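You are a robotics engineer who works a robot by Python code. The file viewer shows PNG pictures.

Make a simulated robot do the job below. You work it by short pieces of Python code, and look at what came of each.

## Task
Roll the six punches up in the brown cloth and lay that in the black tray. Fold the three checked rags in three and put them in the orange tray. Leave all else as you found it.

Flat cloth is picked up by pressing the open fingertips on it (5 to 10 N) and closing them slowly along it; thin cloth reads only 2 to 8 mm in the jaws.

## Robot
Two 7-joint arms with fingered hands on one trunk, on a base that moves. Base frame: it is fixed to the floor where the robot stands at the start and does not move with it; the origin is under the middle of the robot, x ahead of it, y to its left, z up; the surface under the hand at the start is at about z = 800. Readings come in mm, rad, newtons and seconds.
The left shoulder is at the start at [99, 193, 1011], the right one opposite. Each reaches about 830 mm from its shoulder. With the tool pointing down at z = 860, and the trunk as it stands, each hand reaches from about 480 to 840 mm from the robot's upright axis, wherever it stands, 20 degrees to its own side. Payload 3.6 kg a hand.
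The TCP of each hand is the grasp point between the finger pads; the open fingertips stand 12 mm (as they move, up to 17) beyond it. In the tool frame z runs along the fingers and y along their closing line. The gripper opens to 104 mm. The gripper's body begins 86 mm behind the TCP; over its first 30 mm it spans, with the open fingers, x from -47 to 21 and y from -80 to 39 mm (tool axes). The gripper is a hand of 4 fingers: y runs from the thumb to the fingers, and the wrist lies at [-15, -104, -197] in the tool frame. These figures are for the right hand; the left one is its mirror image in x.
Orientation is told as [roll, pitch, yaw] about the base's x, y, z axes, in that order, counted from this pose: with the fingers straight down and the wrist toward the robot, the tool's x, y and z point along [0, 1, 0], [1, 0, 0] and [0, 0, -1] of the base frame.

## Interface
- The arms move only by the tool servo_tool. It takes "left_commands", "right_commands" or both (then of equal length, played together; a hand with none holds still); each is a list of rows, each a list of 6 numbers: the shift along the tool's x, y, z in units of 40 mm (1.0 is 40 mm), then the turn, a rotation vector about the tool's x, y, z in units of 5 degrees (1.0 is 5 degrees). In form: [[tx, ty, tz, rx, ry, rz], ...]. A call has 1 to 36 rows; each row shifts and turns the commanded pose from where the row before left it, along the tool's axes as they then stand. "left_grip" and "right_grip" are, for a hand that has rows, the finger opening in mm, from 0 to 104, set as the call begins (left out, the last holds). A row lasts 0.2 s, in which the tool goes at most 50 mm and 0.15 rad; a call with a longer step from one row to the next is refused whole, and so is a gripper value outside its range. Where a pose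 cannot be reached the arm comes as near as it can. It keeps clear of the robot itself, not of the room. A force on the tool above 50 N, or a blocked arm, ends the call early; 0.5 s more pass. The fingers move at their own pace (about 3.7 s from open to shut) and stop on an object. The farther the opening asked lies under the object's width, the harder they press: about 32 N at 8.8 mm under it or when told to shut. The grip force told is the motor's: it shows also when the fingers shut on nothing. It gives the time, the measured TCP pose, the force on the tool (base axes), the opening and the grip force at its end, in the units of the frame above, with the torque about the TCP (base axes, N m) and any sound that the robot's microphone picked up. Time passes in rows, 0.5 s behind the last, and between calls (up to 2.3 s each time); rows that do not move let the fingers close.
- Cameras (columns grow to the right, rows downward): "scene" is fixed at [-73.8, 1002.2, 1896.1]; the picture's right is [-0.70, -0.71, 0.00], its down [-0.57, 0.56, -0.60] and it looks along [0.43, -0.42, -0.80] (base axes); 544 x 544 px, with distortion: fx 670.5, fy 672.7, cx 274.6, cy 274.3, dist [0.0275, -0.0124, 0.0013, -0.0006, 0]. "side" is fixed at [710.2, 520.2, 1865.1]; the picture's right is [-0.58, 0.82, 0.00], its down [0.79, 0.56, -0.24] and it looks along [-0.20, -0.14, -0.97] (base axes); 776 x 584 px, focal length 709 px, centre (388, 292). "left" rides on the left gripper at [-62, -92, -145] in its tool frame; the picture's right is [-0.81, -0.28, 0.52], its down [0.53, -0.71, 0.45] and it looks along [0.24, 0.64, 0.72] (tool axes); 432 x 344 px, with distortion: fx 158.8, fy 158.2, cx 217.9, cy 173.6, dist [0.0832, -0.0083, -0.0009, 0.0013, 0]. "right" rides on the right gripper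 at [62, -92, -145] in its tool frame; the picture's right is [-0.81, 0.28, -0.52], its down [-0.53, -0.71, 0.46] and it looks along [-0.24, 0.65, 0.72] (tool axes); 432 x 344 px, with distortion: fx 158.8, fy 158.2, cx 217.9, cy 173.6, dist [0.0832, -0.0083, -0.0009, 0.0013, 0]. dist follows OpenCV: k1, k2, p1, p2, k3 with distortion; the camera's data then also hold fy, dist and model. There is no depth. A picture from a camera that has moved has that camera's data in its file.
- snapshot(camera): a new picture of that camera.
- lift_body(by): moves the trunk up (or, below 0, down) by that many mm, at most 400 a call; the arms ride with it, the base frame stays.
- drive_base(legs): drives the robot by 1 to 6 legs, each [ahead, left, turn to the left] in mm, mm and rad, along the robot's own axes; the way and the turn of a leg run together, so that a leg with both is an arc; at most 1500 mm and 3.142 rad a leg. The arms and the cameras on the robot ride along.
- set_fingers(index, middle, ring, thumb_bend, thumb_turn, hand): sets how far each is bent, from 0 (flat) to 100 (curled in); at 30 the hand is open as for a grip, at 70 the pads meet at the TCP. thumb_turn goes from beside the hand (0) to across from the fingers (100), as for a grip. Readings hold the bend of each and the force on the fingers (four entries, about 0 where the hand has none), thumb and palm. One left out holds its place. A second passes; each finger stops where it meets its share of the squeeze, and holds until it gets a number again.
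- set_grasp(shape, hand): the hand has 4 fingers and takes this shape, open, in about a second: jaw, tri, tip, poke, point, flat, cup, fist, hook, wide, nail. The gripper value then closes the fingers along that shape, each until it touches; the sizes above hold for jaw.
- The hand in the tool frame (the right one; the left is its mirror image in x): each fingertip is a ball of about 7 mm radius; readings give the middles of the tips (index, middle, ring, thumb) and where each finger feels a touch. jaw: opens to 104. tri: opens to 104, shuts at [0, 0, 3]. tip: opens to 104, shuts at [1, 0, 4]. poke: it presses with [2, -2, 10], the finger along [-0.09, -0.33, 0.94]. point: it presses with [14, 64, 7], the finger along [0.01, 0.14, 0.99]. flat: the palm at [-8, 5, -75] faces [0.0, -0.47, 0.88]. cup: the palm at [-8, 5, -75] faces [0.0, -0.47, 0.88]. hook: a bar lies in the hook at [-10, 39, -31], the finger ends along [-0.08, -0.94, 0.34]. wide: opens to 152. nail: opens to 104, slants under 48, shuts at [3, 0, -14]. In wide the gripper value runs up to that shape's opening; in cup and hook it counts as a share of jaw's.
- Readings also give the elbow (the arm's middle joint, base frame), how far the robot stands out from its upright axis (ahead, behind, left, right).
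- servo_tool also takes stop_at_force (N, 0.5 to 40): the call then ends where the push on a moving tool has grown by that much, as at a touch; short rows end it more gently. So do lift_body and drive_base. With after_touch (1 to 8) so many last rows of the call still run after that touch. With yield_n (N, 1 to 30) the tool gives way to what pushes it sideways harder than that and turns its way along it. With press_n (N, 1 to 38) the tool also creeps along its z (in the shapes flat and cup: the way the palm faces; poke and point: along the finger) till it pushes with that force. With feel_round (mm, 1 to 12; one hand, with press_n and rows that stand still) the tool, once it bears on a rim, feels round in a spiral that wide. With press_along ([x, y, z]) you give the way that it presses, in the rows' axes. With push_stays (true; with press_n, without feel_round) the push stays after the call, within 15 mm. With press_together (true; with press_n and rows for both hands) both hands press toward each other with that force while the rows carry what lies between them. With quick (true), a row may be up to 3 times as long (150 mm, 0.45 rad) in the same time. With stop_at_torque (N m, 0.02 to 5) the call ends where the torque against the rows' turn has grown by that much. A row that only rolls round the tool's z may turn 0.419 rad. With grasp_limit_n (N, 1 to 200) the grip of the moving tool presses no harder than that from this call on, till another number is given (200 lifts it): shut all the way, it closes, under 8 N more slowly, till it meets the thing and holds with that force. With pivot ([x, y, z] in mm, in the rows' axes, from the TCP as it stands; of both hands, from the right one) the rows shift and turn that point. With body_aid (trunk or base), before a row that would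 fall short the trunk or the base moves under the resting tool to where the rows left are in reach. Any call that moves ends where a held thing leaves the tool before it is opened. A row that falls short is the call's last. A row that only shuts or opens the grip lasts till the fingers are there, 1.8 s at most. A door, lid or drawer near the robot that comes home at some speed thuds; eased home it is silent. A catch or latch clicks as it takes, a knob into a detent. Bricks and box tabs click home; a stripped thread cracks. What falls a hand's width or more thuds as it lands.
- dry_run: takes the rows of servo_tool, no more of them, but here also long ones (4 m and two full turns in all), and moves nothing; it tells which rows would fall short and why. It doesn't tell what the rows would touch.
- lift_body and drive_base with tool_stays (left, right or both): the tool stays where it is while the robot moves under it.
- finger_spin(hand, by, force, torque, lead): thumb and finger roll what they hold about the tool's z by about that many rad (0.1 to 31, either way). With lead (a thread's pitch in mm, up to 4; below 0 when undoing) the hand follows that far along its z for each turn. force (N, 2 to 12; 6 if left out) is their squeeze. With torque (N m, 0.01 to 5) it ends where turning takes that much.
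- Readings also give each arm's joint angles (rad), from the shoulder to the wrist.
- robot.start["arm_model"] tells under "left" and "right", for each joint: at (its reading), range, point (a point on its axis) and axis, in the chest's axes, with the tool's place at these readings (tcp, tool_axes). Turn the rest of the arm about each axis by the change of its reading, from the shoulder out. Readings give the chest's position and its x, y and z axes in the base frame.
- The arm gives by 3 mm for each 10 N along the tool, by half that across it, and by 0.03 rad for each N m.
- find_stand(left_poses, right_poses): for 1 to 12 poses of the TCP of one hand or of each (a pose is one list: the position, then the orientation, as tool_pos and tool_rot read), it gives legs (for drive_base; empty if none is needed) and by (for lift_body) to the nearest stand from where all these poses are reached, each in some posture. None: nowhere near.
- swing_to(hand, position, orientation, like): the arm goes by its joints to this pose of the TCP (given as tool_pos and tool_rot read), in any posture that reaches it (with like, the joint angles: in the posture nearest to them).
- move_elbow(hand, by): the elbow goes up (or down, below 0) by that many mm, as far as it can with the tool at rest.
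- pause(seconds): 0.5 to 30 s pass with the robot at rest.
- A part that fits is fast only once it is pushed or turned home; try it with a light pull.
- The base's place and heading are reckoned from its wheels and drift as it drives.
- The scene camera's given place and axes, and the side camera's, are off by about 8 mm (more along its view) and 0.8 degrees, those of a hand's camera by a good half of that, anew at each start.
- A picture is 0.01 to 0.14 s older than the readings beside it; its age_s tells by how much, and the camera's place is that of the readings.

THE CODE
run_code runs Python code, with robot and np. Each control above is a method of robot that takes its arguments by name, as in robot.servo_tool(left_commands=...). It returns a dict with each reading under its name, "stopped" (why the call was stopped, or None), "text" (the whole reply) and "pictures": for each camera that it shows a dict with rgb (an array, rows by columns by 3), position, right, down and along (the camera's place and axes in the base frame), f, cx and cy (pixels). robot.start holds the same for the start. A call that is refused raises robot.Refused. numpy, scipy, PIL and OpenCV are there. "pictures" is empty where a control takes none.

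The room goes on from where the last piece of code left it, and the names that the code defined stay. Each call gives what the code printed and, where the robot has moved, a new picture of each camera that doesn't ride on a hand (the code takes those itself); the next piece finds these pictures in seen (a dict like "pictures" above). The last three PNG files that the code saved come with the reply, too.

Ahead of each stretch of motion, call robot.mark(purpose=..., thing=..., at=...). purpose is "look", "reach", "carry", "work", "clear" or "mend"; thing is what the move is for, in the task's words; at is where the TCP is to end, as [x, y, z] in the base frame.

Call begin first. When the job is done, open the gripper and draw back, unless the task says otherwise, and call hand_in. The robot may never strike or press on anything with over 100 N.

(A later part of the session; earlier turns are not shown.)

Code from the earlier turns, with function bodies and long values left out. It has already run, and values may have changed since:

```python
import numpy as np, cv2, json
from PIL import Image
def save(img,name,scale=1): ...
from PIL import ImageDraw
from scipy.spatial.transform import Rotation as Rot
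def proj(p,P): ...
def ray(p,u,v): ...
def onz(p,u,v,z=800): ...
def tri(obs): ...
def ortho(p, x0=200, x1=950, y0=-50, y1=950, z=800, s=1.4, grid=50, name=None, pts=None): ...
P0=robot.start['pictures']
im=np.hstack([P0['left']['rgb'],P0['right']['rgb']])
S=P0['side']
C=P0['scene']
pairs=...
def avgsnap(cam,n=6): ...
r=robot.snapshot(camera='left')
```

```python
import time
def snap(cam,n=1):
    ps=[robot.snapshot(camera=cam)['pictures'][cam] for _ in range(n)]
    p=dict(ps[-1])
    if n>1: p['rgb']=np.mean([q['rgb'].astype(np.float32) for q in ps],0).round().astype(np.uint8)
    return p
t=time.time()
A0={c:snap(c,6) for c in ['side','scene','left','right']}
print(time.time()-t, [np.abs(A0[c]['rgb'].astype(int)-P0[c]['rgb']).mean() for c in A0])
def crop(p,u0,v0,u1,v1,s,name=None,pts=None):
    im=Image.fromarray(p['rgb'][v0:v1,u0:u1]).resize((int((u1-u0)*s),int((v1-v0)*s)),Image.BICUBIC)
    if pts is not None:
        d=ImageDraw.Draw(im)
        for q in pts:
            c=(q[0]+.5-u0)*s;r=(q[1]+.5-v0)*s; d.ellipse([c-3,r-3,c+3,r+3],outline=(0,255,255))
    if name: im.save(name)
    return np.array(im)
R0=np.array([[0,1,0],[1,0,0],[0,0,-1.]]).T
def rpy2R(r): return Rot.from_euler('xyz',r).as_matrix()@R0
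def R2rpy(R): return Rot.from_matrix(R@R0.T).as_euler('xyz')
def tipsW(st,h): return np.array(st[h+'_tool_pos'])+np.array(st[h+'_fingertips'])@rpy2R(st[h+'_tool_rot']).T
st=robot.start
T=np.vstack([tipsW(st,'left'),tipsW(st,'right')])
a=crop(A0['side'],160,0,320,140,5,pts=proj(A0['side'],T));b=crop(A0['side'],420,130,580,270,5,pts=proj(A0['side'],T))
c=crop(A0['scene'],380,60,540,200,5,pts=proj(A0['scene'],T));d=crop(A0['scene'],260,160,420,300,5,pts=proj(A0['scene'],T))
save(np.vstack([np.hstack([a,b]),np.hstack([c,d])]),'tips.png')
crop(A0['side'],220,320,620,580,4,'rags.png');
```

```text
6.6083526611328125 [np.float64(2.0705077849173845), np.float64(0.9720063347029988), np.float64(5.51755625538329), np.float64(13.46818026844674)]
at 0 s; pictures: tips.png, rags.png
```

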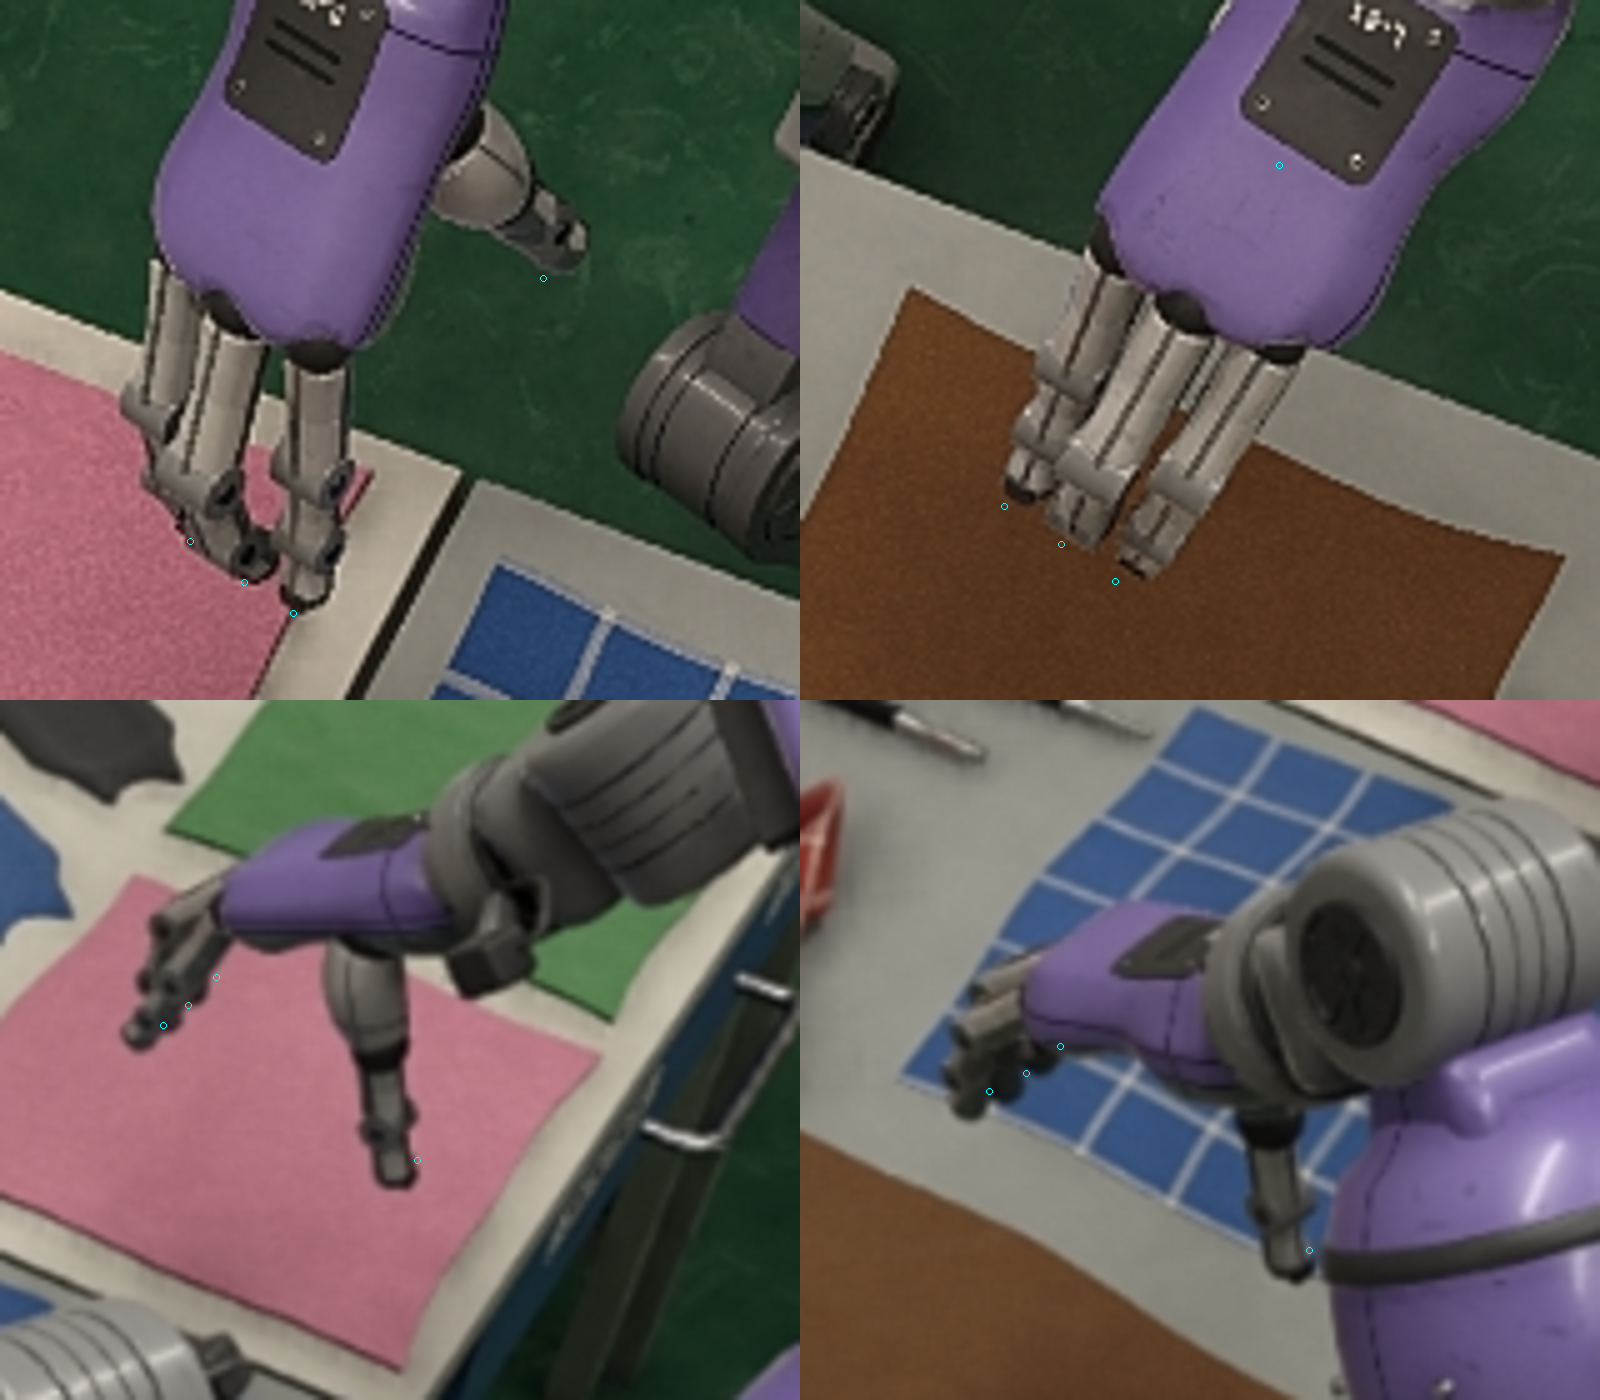

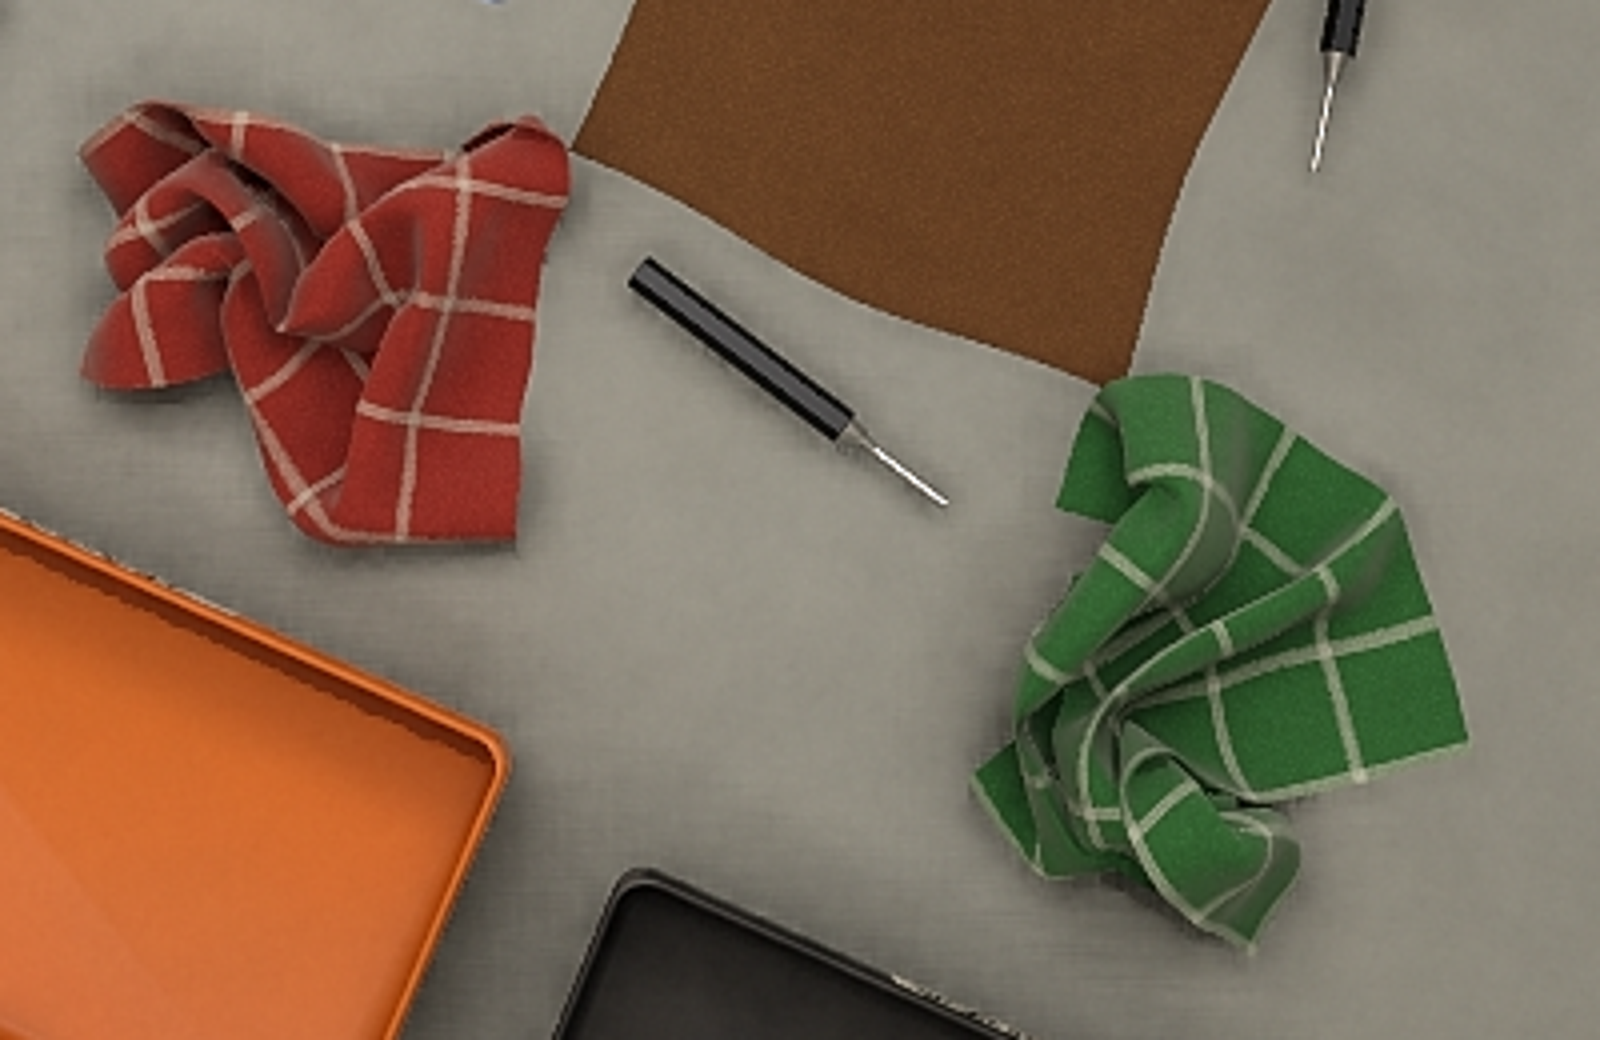

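```python
from scipy.optimize import least_squares
OO={c:ortho(A0[c],grid=0) for c in A0}
def o2w(c,r,z=800): return np.array([950-(r+.5)/1.4,950-(c+.5)/1.4,z])
man={
'bnl':{'side':(554,973),'scene':(548,947),'left':(550,947)},
'bnr':{'side':(861,911),'left':(857,889)},
'bfr':{'side':(782,495),'scene':(774,479),'left':(779,474),'right':(795,488)},
'ufl':{'side':(859,538),'scene':(847,521),'left':(860,514),'right':(871,526)},
'ufr':{'side':(1227,449),'scene':(1212,434),'left':(1227,430),'right':(1227,442)},
'unr':{'side':(1311,821),'scene':(1294,798),'right':(1306,803)},
'unl':{'side':(943,913),'left':(938,891)},
'pfl':{'side':(1308,476),'scene':(1292,459),'left':(1306,455),'right':(1306,464)},
'g11':{'side':(941,578),'left':(938,555),'right':(948,566)},
'g15':{'side':(1186,523),'scene':(1173,503),'left':(1182,504),'right':(1186,513)},
'g14':{'side':(1122,531),'scene':(1110,511),'left':(1119,511),'right':(1123,521)},
'g13':{'side':(1060,540),'left':(1057,520),'right':(1064,530)},
'g51':{'side':(993,822),'left':(990,802),'right':(998,806)},
'g52':{'side':(1054,807),'left':(1050,787),'right':(1056,790)},
'g53':{'side':(1115,794),'left':(1111,775),'right':(1116,777)},
'g55':{'side':(1240,771),'right':(1237,752)},
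'g33':{'side':(1093,666),'left':(1089,646),'right':(1094,652)},
'g31':{'side':(965,700),'left':(962,680),'right':(973,685)},
'g35':{'side':(1217,644),'left':(1215,627),'right':(1219,633)},
'gc':{'side':(237,513),'scene':(237,494)},
'tabn':{'side':(1350,847),'scene':(1332,831),'right':(1343,833)},
}
# refine by template matching
def gray(o,sig): return cv2.GaussianBlur(o.astype(np.float32),(0,0),sig)
G={c:gray(OO[c],2.5 if c=='side' else 1.0) for c in OO}
obs=[]
for k,d in man.items():
    c0,r0=d['side'];w=20
    tp=G['side'][r0-w:r0+w+1,c0-w:c0+w+1]
    for c,(cc,rr) in d.items():
        if c!='side':
            s=6; win=G[c][rr-w-s:rr+w+s+1,cc-w-s:cc+w+s+1]
            m=cv2.matchTemplate(win,tp,cv2.TM_CCOEFF_NORMED); m=cv2.resize(m,None,fx=4,fy=4,interpolation=cv2.INTER_CUBIC)
            _,mx,_,l=cv2.minMaxLoc(m); dx,dy=(l[0]+.5)/4-.5-s,(l[1]+.5)/4-.5-s
            if mx>0.8 and max(abs(dx),abs(dy))<5: cc+=dx;rr+=dy
            else: print('keep',k,c,round(mx,2),dx,dy)
        obs.append((k,c,proj(A0[c],o2w(cc,rr))))
obs.append(('tabf','side',(np.array((89,1000))+.5)/2-.5));obs.append(('tabf','scene',(np.array((520,242))+.5)/2.5-.5))
obs.append(('pkn','side',(np.array((201,90))+.5)/2-.5));obs.append(('pkn','scene',(np.array((1249,325))+.5)/2.5-.5))
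obs.append(('pkf','side',(np.array((51,344))+.5)/2-.5));obs.append(('pkf','scene',(np.array((1016,238))+.5)/2.5-.5))
def cp(o,x,y): return np.array([o[0]+x/5-.5,o[1]+y/5-.5])
tipobs=[('side',T[4],cp((160,0),305,590)),('side',T[5],cp((160,0),255,560)),('side',T[7],cp((160,0),556,252)),
('side',T[0],cp((420,130),222,485)),('side',T[1],cp((420,130),278,525)),('side',T[2],cp((420,130),335,560)),
('scene',T[4],cp((380,60),140,332)),('scene',T[7],cp((380,60),393,470)),('scene',T[2],cp((260,160),168,400)),('scene',T[3],cp((260,160),493,562))]
cams=['side','scene','left','right']
def adj(p,v):
    q=dict(p);B=np.stack([p['right'],p['down'],p['along']],1)
    U,_,Vt=np.linalg.svd(B);B=U@Vt
    q['position']=np.asarray(p['position'])+B@v[:3]
    B2=B@Rot.from_rotvec(v[3:]).as_matrix()
    q['right'],q['down'],q['along']=B2.T
    return q
keys=sorted({o[0] for o in obs})
X0=np.array([onz(A0['side'],*[o[2] for o in obs if o[0]==k and o[1]=='side'][0])[:2] for k in keys])
def res(x):
    cv={c:x[6*i:6*i+6] for i,c in enumerate(cams)};z=x[24];X=x[25:].reshape(-1,2)
    cc={c:adj(A0[c],cv[c]) for c in cams};r=[]
    for k,c,uv in obs: r+=list((proj(cc[c],np.r_[X[keys.index(k)],z+(0 if k.startswith('tab') else 2)])-uv)/0.5)
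    for c,Pw,uv in tipobs: r+=list((proj(cc[c],Pw)-uv)/1.3)
    for c in cams:
        k=1 if c in('side','scene') else .55
        r+=list(cv[c][:3]/(np.array([5,5,9])*k))+list(cv[c][3:]/(.009*k))
    r.append((z-800)/10)
    return np.array(r)
sol=least_squares(res,np.r_[np.zeros(24),800,X0.ravel()],loss='soft_l1')
CAL={c:sol.x[6*i:6*i+6] for i,c in enumerate(cams)}
for c in cams: print(c,CAL[c][:3].round(1),np.degrees(CAL[c][3:]).round(2))
print('z',sol.x[24]);print(np.round(res(sol.x),1))
for k,X in zip(keys,sol.x[25:].reshape(-1,2)): print(k,X.round(1))
cov=np.linalg.inv(sol.jac.T@sol.jac);print(np.sqrt(np.diag(cov))[24:33])
a=crop(adj(A0['left'],CAL['left']),140,100,300,300,5,pts=proj(adj(A0['left'],CAL['left']),T[:4]));b=crop(A0['right'],140,100,300,300,5,pts=proj(adj(A0['right'],CAL['right']),T[4:]))
save(np.hstack([a,b]),'tips2.png')
```

```text
keep bfr scene 0.71 -1.625 -1.875
keep bfr left 0.71 0.875 -1.625
keep bfr right 0.77 -0.125 -2.875
side [-1.8  0.1  5.7] [-0.32 -0.17  0.19]
scene [ 4.3 -0.7 -7.6] [0.11 0.13 0.13]
left [ 1.6  0.4 -4.3] [-0.22  0.09 -0.12]
right [  1.9  -2.1 -11. ] [ 0.16 -0.01  0.13]
z 801.8465348969183
[ 0.   0.6  0.6 -0.  -0.   0.1  0.1  0.4  0.3  0.   0.1 -0.3 -0.2  0.1
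  0.4 -0.4  0.1 -0.6 -0.1  0.1  0.2  0.1 -0.2  0.3  0.1  0.   0.1  0.1
 -0.  -0.1  0.1  0.1  0.2  0.2  0.4  0.1  0.1 -0.2  0.3 -0.  -0.   0.
  0.   0.1  0.   0.  -0.1 -0.1  0.2 -0.  -0.2 -0.2 -0.1 -0.  -0.   0.1
 -0.1 -0.   0.1  0.1  0.2 -0.4 -0.2 -0.1 -0.1  0.2 -0.  -0.1  0.  -0.1
 -0.2  0.2  0.1  0.2 -0.  -0.1 -0.2  0.1  0.   0.  -0.1 -0.1  0.1 -0.4
 -0.3 -0.1 -0.2  0.3  0.1  0.1 -0.1  0.2  0.1 -0.1 -0.1 -0.1  0.1  0.1
  0.1 -0.2  0.  -0.2 -0.   0.2  0.   0.2  0.1  0.2 -0.   0.   0.   0.
  0.   0.   0.1 -0.1 -0.1 -0.3 -0.  -0.  -0.2  0.1  0.1  0.3  0.4 -0.7
 -0.6 -0.9 -0.  -0.1  0.1 -0.6 -1.8 -0.9 -0.5  0.2  0.2  3.  -0.3  0.7
  1.3  1.1 -0.5  0.1 -0.4 -0.2 -0.6 -0.1  0.3 -0.3  0.5 -0.7  0.1 -0.3
 -0.1  0.7 -0.3  0.   0.1  0.2 -1.1 -0.7 -0.4  0.   0.6 -0.6 -0.3  0.4
  0.9 -0.1 -0.8  0.2  0.2  0.3  0.6  0.2 -0.9 -0.8  0.3 -0.4  0.7 -0.8
 -2.2  0.6 -0.   0.5  0.2]
bfr [603.7 390.6]
bnl [267.5 553. ]
bnr [310.4 336. ]
g11 [545.  278.3]
g13 [571.6 194. ]
g14 [577.8 150.2]
g15 [583.4 105. ]
g31 [458.8 261.8]
g33 [482.7 171.3]
g35 [497.8  83.5]
g51 [372.7 242.3]
g52 [383.5 199.3]
g53 [392.1 156.1]
g55 [408.1  67.6]
gc [592.3 776.2]
pfl [616.4  18.5]
pkf [ 672.2 -225. ]
pkn [ 428.2 -277.1]
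tabf [1033.5  137.7]
tabn [353.1 -10.9]
ufl [573.5 336.2]
ufr [635.7  75.8]
unl [308.7 277.9]
unr [372.7  18.1]
[2.30144673 1.38359818 1.26059421 1.50199227 1.5487154  1.25689362
 1.24490079 1.24126189 1.24219881]
at 0 s; pictures: tips2.png
```

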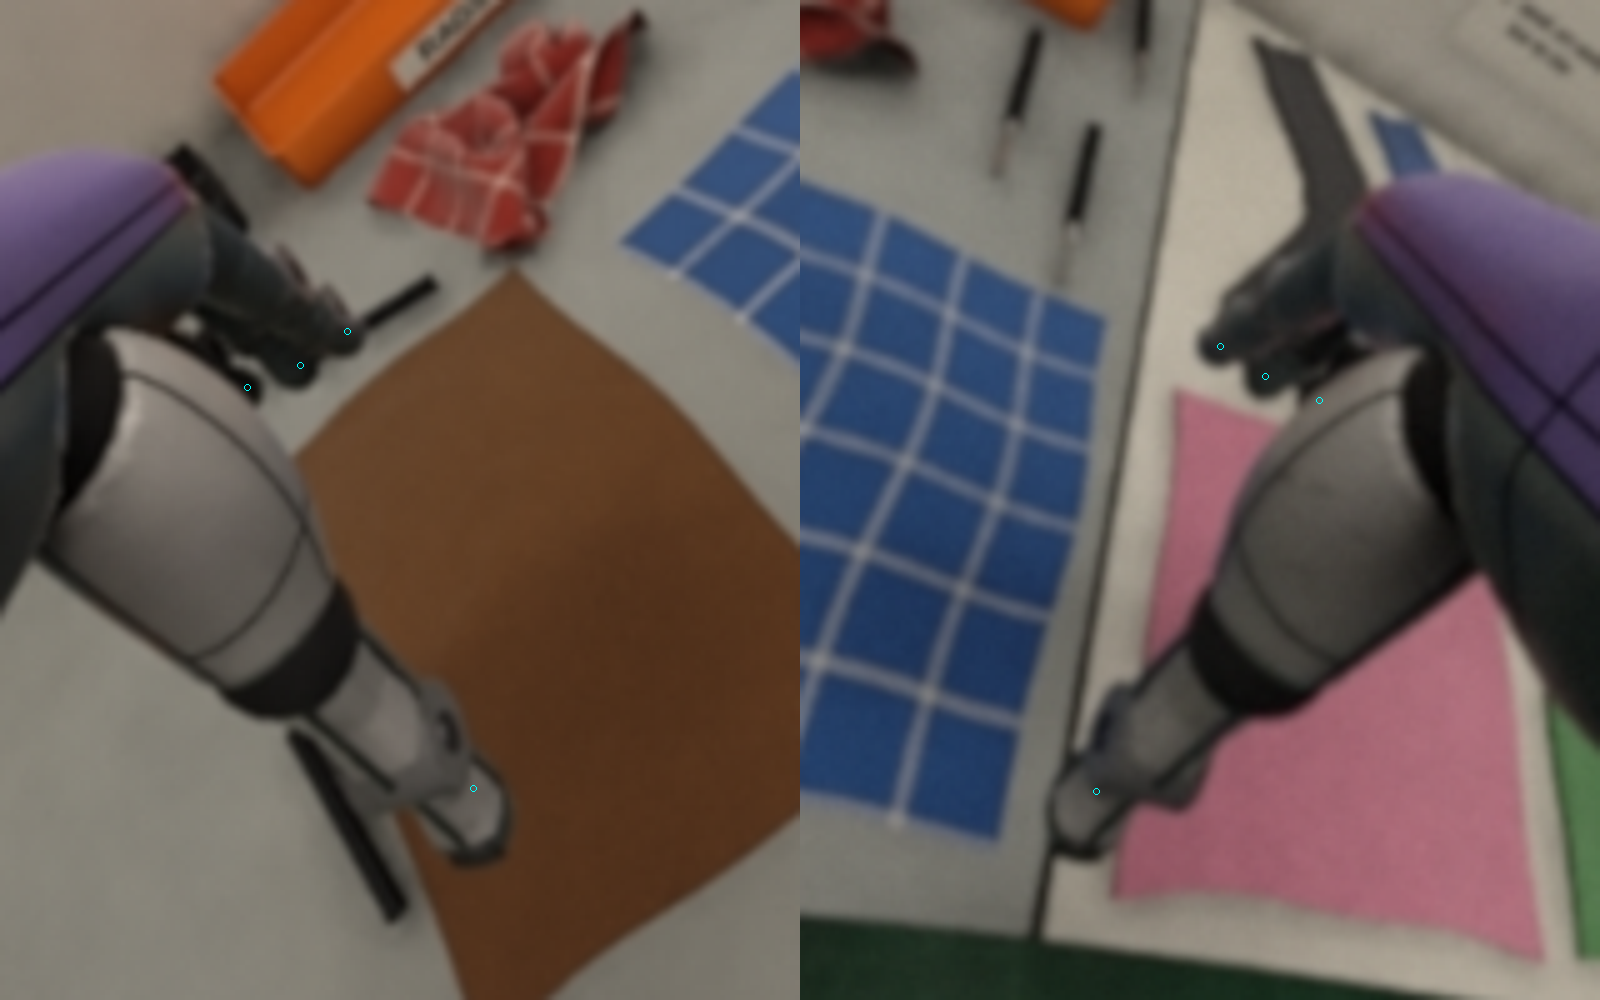

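```python
def cam(c,n=1):
    return adj(snap(c,n),CAL[c])
C0={c:adj(A0[c],CAL[c]) for c in cams}
TH=np.radians(12.0);ZT=801.
U=np.array([np.cos(TH),np.sin(TH),0]);V=np.array([-np.sin(TH),np.cos(TH),0]);Z=np.array([0,0,1.])
def W(u,v,z): return u*U+v*V+z*Z
def TT(P): P=np.asarray(P,float);return np.stack([P@U,P@V,P[...,2]],-1)
def top(p,u0=300,u1=1100,v0=-130,v1=870,z=None,s=1.5,grid=50,name=None,pts=None,gain=1):
    z=ZT+2 if z is None else z
    H=int((u1-u0)*s);Wd=int((v1-v0)*s)
    us=u1-(np.arange(H)+.5)/s; vs=v1-(np.arange(Wd)+.5)/s
    X,Y=np.meshgrid(us,vs,indexing='ij')
    uv=proj(p,X[...,None]*U+Y[...,None]*V+z*Z).astype(np.float32)
    o=cv2.remap(p['rgb'],uv[...,0],uv[...,1],cv2.INTER_CUBIC)
    if gain!=1: o=(255*(o/255.)**(1/gain)).astype(np.uint8)
    im=Image.fromarray(o);d=ImageDraw.Draw(im,'RGBA')
    if grid:
        for x in np.arange(np.ceil(u0/grid)*grid,u1+1,grid):
            r=(u1-x)*s; d.line([0,r,Wd,r],fill=(255,255,0,60)); d.text((2,r-11),str(int(x)),fill=(255,255,0,255))
        for y in np.arange(np.ceil(v0/grid)*grid,v1+1,grid):
            c=(v1-y)*s; d.line([c,0,c,H],fill=(255,255,0,60)); d.text((c+2,2),str(int(y)),fill=(255,255,0,255))
    if pts is not None:
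        for q in pts:
            r=(u1-q[0])*s;c=(v1-q[1])*s; d.ellipse([c-3,r-3,c+3,r+3],outline=(0,255,255,255))
    if name: im.save(name)
    return np.array(im)
top(C0['side'],name='t_side.png');top(C0['scene'],name='t_scene.png');
```

```text
at 0 s; pictures: t_side.png, t_scene.png
```

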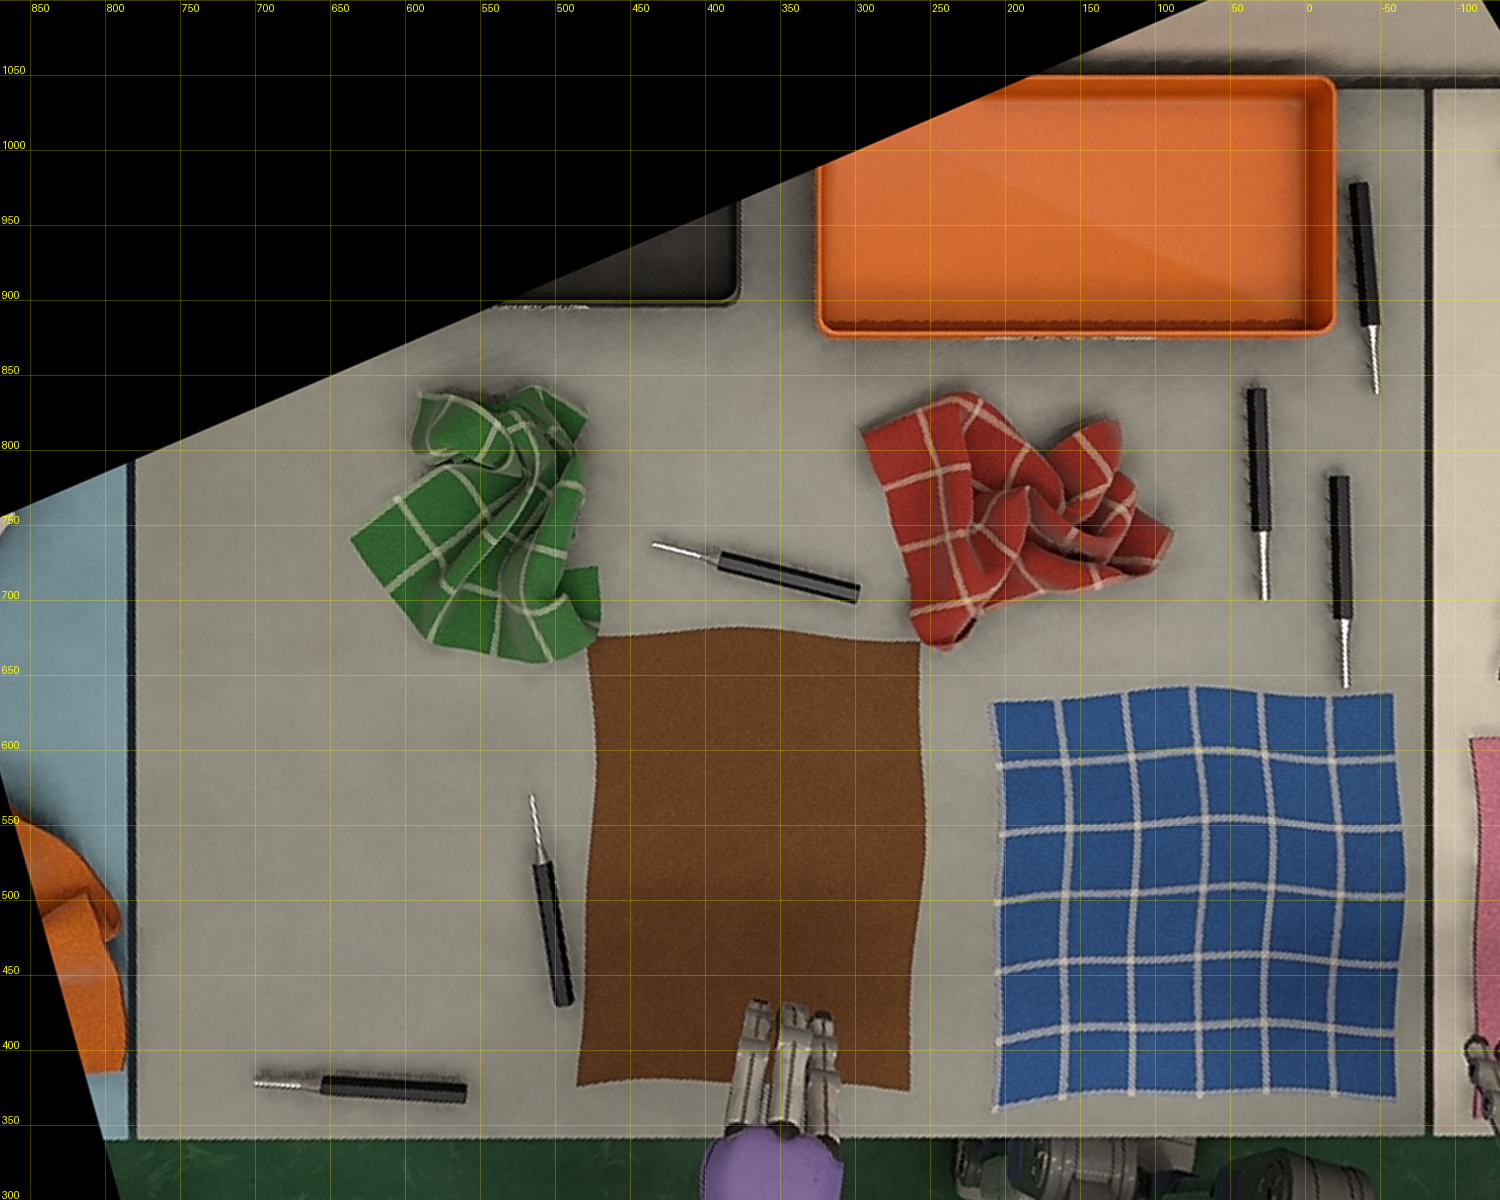

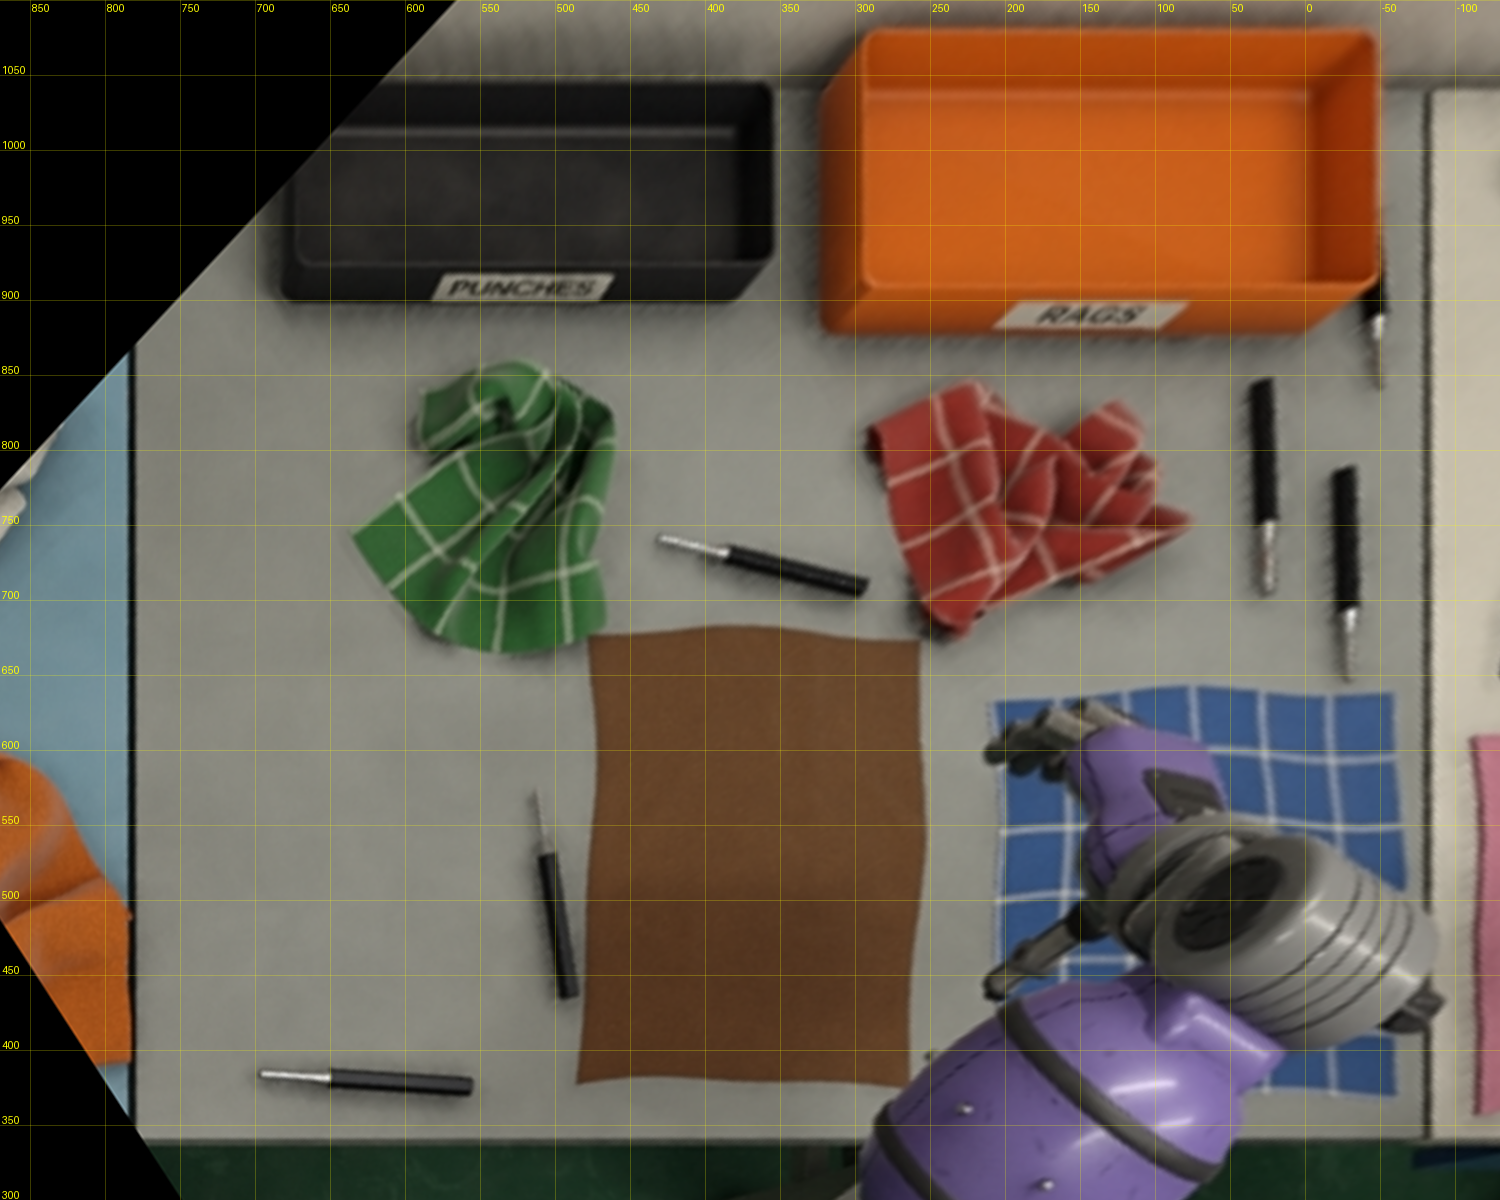

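```python
AM=robot.start['arm_model']
def fk_chest(h,q,full=False):
    m=AM[h];R=np.eye(3);t=np.zeros(3);pts=[];axs=[]
    for i in range(7):
        a=np.array(m['axis'][i]);a/=np.linalg.norm(a);p=np.array(m['point'][i])
        pts.append(R@p+t);axs.append(R@a)
        Ri=Rot.from_rotvec(a*(q[i]-m['at'][i])).as_matrix()
        t=R@(p-Ri@p)+t;R=R@Ri
    P=R@np.array(m['tcp'])+t;Rt=R@np.array(m['tool_axes']).T
    return (P,Rt,np.array(pts),np.array(axs)) if full else (P,Rt)
def chest(st): return np.array(st['chest position']),np.array(st['chest axes']).T
cp0,cR0=chest(robot.start)
for h in('left','right'):
    P,R,pts,ax=fk_chest(h,AM[h]['at'],True);print(cp0+cR0@P,R2rpy(cR0@R));print((cp0+pts@cR0.T).round())
def ik(h,P,R,q0,ch,it=80):
    c,cR=ch;Pc=cR.T@(P-c);Rc=cR.T@R;q=np.array(q0,float);rg=np.array(AM[h]['range'])
    for _ in range(it):
        p,r,pts,ax=fk_chest(h,q,True)
        e=np.r_[(Pc-p)/300,Rot.from_matrix(Rc@r.T).as_rotvec()]
        if np.linalg.norm(e)<1e-3:break
        J=np.vstack([np.cross(ax,p-pts).T/300,ax.T])
        w=np.ones(7)
        for _ in range(2):
            Jw=J*w;dq=w*(Jw.T@np.linalg.solve(Jw@Jw.T+2e-3*np.eye(6),e))
            w=np.where(((q>=rg[:,1]-.03)&(dq>0))|((q<=rg[:,0]+.03)&(dq<0)),0,w)
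        dq*=min(1,.4/max(abs(dq).max(),1e-9));q=np.clip(q+dq,rg[:,0]+.03,rg[:,1]-.03)
    return q,np.linalg.norm(e[:3])*300,np.linalg.norm(e[3:])
def ori(yaw=0,pitch=0,roll=0):
    # degrees, table frame. yaw: heading of the fingers(tool y). pitch>0: tool z tips forward (toward the fingers); roll>0: tool z tips toward tool +x
    return Rot.from_euler('z',TH+np.radians(yaw)).as_matrix()@R0@Rot.from_euler('x',-np.radians(pitch)).as_matrix()@Rot.from_euler('y',np.radians(roll)).as_matrix()
def pose(u,v,z,yaw=0,pitch=0,roll=0): return [float(x) for x in np.r_[W(u,v,z),R2rpy(ori(yaw,pitch,roll))]]
print(ori(-12,20)[:,2])
def fs(l=None,r=None):
    kw={}
    if l:kw['left_poses']=l
    if r:kw['right_poses']=r
    x=robot.find_stand(**kw);return x['text']
print(fs(r=[pose(925,-38,812,90)]))
print(fs(r=[pose(730,-22,812,90),pose(790,33,812,90)]))
print(fs(r=[pose(925,-38,812,90),pose(450,370,812,0)]))
print(fs(l=[pose(925,-38,812,-90)]))
print(fs(l=[pose(375,610,812,0),pose(480,500,812,-80),pose(450,370,812,0)]))
```

```text
[ 359.74089  431.7     1021.74606] [ 0.00057076 -0.0012197   0.00020749]
[[  99.  125. 1011.]
 [  99.  193. 1011.]
 [  81.  284. 1006.]
 [  58.  503. 1015.]
 [ 123.  504. 1086.]
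 [ 255.  446. 1219.]
 [ 288.  447. 1175.]]
[ 414.60478   69.      1007.44403] [ 0.00062191 -0.00071981  0.00050718]
[[  99. -125. 1011.]
 [  99. -193. 1011.]
 [ 178. -212. 1057.]
 [ 366. -228. 1170.]
 [ 364. -134. 1192.]
 [ 310.   54. 1205.]
 [ 343.   54. 1161.]]
[ 0.34202014  0.         -0.93969262]
legs: None
by: None
legs: [[225.0, 300.0, 0.0]]
by: 0.0
legs: None
by: None
legs: [[150.0, 225.0, 0.0], [0.0, 0.0, -1.047]]
by: 0.0
legs: [[0.0, 75.0, 0.0]]
by: 0.0
at 0 s; pictures: scene, side
```

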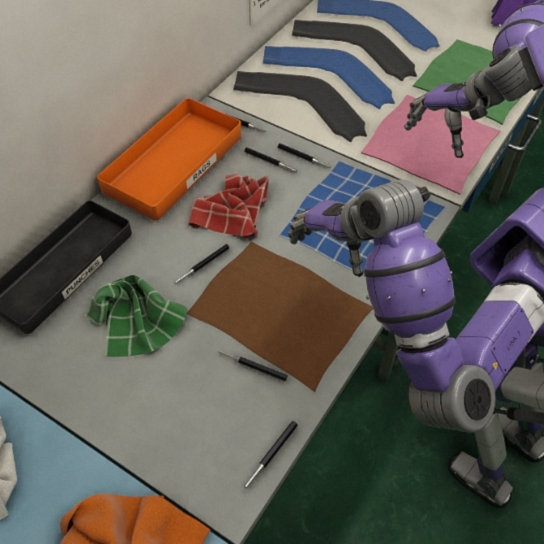

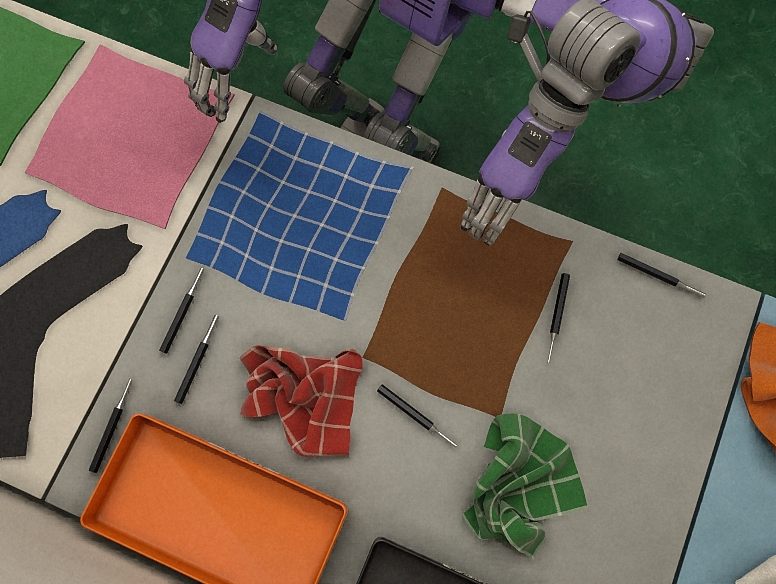

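```python
# analytic-ish sampling: many seeds
rng=np.random.default_rng(0)
def ik_multi(h,P,R,ch,n=8,seeds=()):
    rg=np.array(AM[h]['range']);out=[]
    for s in list(seeds)+[rng.uniform(rg[:,0],rg[:,1]) for _ in range(n)]:
        q,ep,er=ik(h,P,R,s,ch,60)
        if ep<1.5 and er<.01: out.append(q)
    return out
def oriB(yaw=0,pitch=0,roll=0): return ori(yaw-12,pitch,roll)
t=time.time()
for y in (100,193,300):
  for x in (300,400,500,600,700,800):
    o=ik_multi('left',np.array([x,y,812.]),oriB(),(cp0,cR0),6,[AM['left']['at']])
    print(x,y,len(o),[ (q.round(2).tolist(),(cp0+cR0@fk_chest('left',q,True)[2][3]).round().tolist()) for q in o[:2]])
print(time.time()-t)
crop(C0['scene'],340,140,544,544,3.2,'body.png');crop(C0['side'],250,0,720,200,3.2,'body2.png');
print(TT(onz(C0['scene'],385,377,0)))
```

```text
300 100 0 []
400 100 0 []
500 100 4 [([-0.98, 2.33, 1.63, 2.27, 0.91, -1.54, 1.46], [335.0, 398.0, 999.0]), ([1.73, 0.71, -1.03, 2.27, 0.75, -1.79, 1.22], [329.0, 377.0, 906.0])]
600 100 5 [([-0.98, 2.45, 1.64, 1.87, 0.93, -1.37, 1.22], [357.0, 369.0, 998.0]), ([2.92, 0.36, -2.54, 1.87, 1.26, -0.66, 1.64], [342.0, 286.0, 1185.0])]
700 100 1 [([2.18, 0.5, -1.5, 1.36, 1.01, -1.2, 0.95], [387.0, 315.0, 1000.0])]
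800 100 2 [([2.07, -0.09, -0.29, 0.31, 0.16, -1.09, 0.2], [409.0, 157.0, 993.0]), ([2.07, -0.09, -0.26, 0.31, 0.13, -1.09, 0.19], [409.0, 157.0, 993.0])]
300 193 0 []
400 193 0 []
500 193 4 [([-0.97, 2.01, 1.62, 2.31, 0.95, -1.35, 1.24], [258.0, 462.0, 1004.0]), ([1.54, 0.99, -0.78, 2.31, 0.84, -1.63, 1.02], [258.0, 442.0, 908.0])]
600 193 5 [([-0.98, 2.2, 1.64, 1.9, 1.0, -1.24, 1.04], [306.0, 427.0, 1001.0]), ([2.75, 0.81, -2.27, 1.9, 1.16, -0.87, 1.27], [308.0, 404.0, 1111.0])]
700 193 6 [([-0.98, 2.44, 1.66, 1.4, 1.07, -1.13, 0.79], [356.0, 371.0, 999.0]), ([1.55, 0.02, 0.02, 1.4, 0.02, -1.65, -0.02], [361.0, 200.0, 840.0])]
800 193 3 [([2.31, 0.23, -1.99, 0.47, 1.8, -0.84, 0.27], [408.0, 239.0, 1027.0]), ([2.34, 0.22, -2.15, 0.47, 1.96, -0.81, 0.25], [408.0, 236.0, 1032.0])]
300 300 0 []
400 300 0 []
500 300 5 [([-0.96, 1.71, 1.6, 2.21, 1.07, -1.13, 0.9], [171.0, 498.0, 1010.0]), ([1.12, 1.21, -0.3, 2.21, 0.98, -1.42, 0.71], [177.0, 481.0, 917.0])]
600 300 4 [([-0.97, 1.98, 1.63, 1.82, 1.13, -1.09, 0.76], [249.0, 467.0, 1005.0]), ([2.79, -0.36, 2.32, 1.82, -1.24, -0.85, -1.61], [362.0, 103.0, 1155.0])]
700 300 5 [([-0.98, 2.28, 1.67, 1.31, 1.22, -1.03, 0.52], [323.0, 411.0, 1000.0]), ([2.74, 0.67, -2.53, 1.31, -1.33, 0.54, -2.58], [333.0, 373.0, 1116.0])]
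800 300 0 []
1.132204294204712
[395.54841928 -54.21427088   0.        ]
at 0 s; pictures: body.png, body2.png
```

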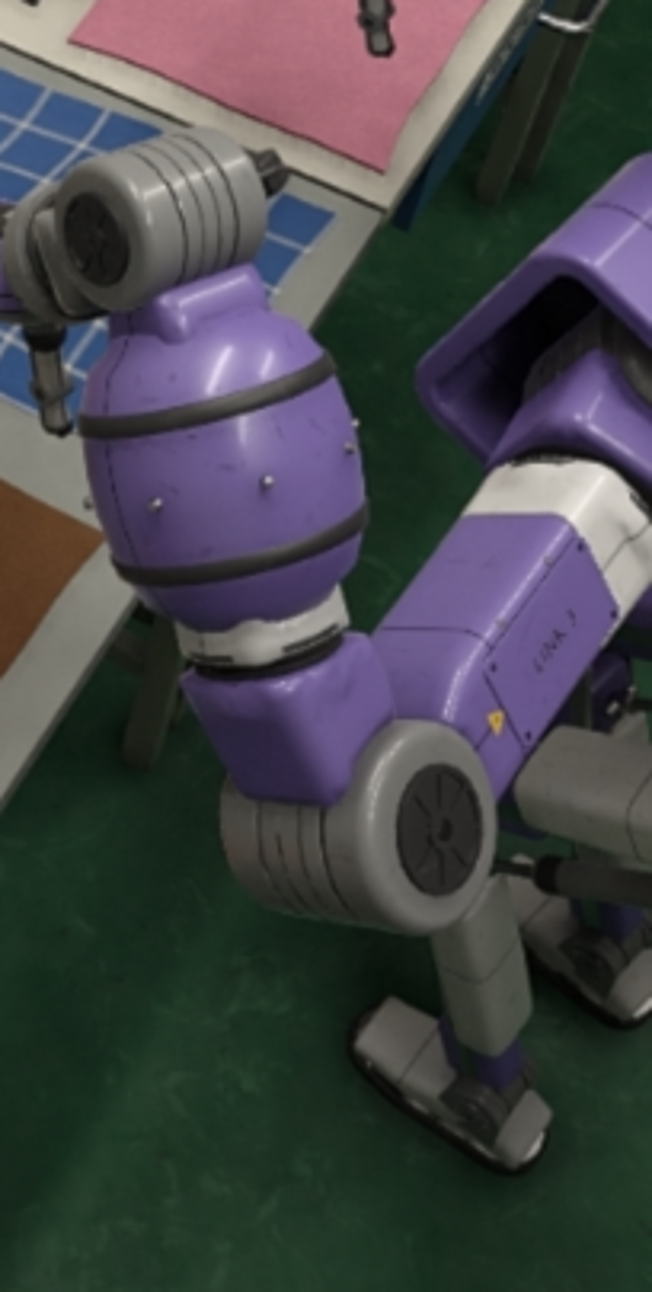

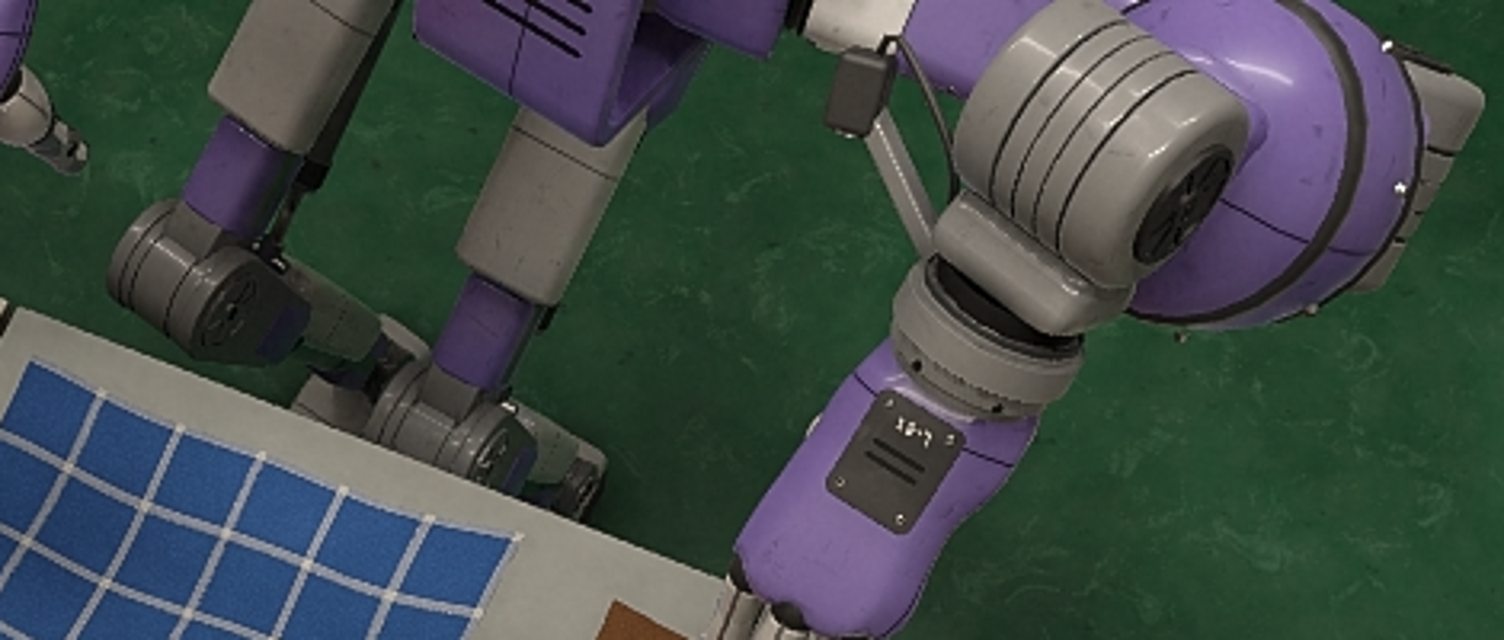

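```python
def base_T(u,v,hd): # stand in table frame, heading in deg rel. to the table
    return W(u,v,0),Rot.from_euler('z',TH+np.radians(hd)).as_matrix()
def chest_at(u,v,hd,by=0):
    p,R=base_T(u,v,hd);k=(297-by)/297
    pit=np.radians(37.33)*k
    c=np.array([79.6*np.sin(pit)/np.sin(np.radians(37.33)),0,1023.6+by])
    return p+R@c,R@Rot.from_euler('y',pit).as_matrix()
def rows_to(Pa,Ra,Pb,Rb):
    return list(np.r_[Ra.T@(Pb-Pa)/40,np.degrees(Rot.from_matrix(Ra.T@Rb).as_rotvec())/5])
def cur(st,h): return np.array(st[h+'_tool_pos']),rpy2R(st[h+'_tool_rot'])
Pa,Ra=cur(robot.start,'right')
for tgt in [(600,-100,812,90,0,0),(600,-100,812,-90,0,0),(350,-100,812,0,0,0),(300,-150,812,0,0,0),(330,100,812,0,0,0),(790,33,812,90,0,0),(790,33,812,90,0,-45)]:
    r=robot.dry_run(right_commands=[rows_to(Pa,Ra,W(*tgt[:3]),ori(*tgt[3:]))])
    print(tgt,{k:v for k,v in r.items() if k not in('pictures','text')})
    print('   fs',fs(r=[pose(*tgt)]).replace('\n',' '))
```

```text
(600, -100, 812, 90, 0, 0) {'stopped': None, 'right hand would fall short': 'row 1 (row 1: joint 7 at its end (1 is at the shoulder); short by 102.0 mm and 0.663 rad; another posture of the arm reaches the last pose; with body_aid the robot looks for a place from which the rows are in reach)', 'right fingertips at the last pose, as now bent (base frame)': [[590.0, 83.0, 809.0], [606.0, 87.0, 808.0], [623.0, 91.0, 812.0], [620.0, -31.0, 810.0]]}
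   fs legs: [[75.0, 75.0, 0.0]] by: 0.0
(600, -100, 812, -90, 0, 0) {'stopped': None, 'every row is in reach': '', 'right fingertips at the last pose, as now bent (base frame)': [[626.0, -28.0, 809.0], [609.0, -33.0, 808.0], [593.0, -36.0, 812.0], [596.0, 85.0, 810.0]]}
   fs legs: [[75.0, 75.0, 0.0]] by: 0.0
(350, -100, 812, 0, 0, 0) {'stopped': None, 'right hand would fall short': 'row 1 (row 1: joint 4 at its end (1 is at the shoulder); short by 54.0 mm and 0.052 rad; the last pose is in reach with the trunk moved by 100.0 mm; with body_aid the robot looks for a place from which the rows are in reach)', 'right fingertips at the last pose, as now bent (base frame)': [[419.0, -7.0, 809.0], [423.0, -23.0, 808.0], [427.0, -40.0, 812.0], [306.0, -37.0, 810.0]]}
   fs legs: [] by: 100.0
(300, -150, 812, 0, 0, 0) {'stopped': None, 'right hand would fall short': 'row 1 (row 1: joint 4 at its end (1 is at the shoulder); short by 122.0 mm and 0.105 rad; the last pose is in reach with the trunk moved by 200.0 mm; with body_aid the robot looks for a place from which the rows are in reach)', 'right fingertips at the last pose, as now bent (base frame)': [[380.0, -66.0, 809.0], [385.0, -83.0, 808.0], [388.0, -99.0, 812.0], [267.0, -96.0, 810.0]]}
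   fs legs: [] by: 200.0
(330, 100, 812, 0, 0, 0) {'stopped': None, 'right hand would fall short': 'row 1 (row 1: the arm would meet the other arm; short by 46.0 mm and 0.035 rad; the last pose is in reach with the trunk moved by 100.0 mm; with body_aid the robot looks for a place from which the rows are in reach)', 'right fingertips at the last pose, as now bent (base frame)': [[358.0, 184.0, 809.0], [362.0, 168.0, 808.0], [366.0, 151.0, 812.0], [244.0, 154.0, 810.0]]}
   fs legs: [] by: 100.0
(790, 33, 812, 90, 0, 0) {'stopped': None, 'right hand would fall short': 'row 1 (row 1: joint 7 at its end (1 is at the shoulder); short by 189.0 mm and 0.785 rad; no clear posture reaches the last pose from here; it does with the base 300.0 mm ahead and 0.0 to the left; with body_aid the robot looks for a place from which the rows are in reach)', 'right fingertips at the last pose, as now bent (base frame)': [[748.0, 252.0, 809.0], [764.0, 257.0, 808.0], [781.0, 260.0, 812.0], [778.0, 139.0, 810.0]]}
   fs legs: [[225.0, 300.0, 0.0]] by: 0.0
(790, 33, 812, 90, 0, -45) {'stopped': None, 'right hand would fall short': 'row 1 (row 1: joint 7 at its end (1 is at the shoulder); short by 97.0 mm and 0.436 rad; the last pose is in reach with the trunk moved by -100.0 mm; with body_aid the robot looks for a place from which the rows are in reach)', 'right fingertips at the last pose, as now bent (base frame)': [[752.0, 253.0, 806.0], [764.0, 257.0, 817.0], [773.0, 259.0, 832.0], [780.0, 139.0, 811.0]]}
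   fs legs: [[75.0, 75.0, 0.0], [0.0, 0.0, 0.262]] by: 0.0
at 0 s; pictures: scene, side
```

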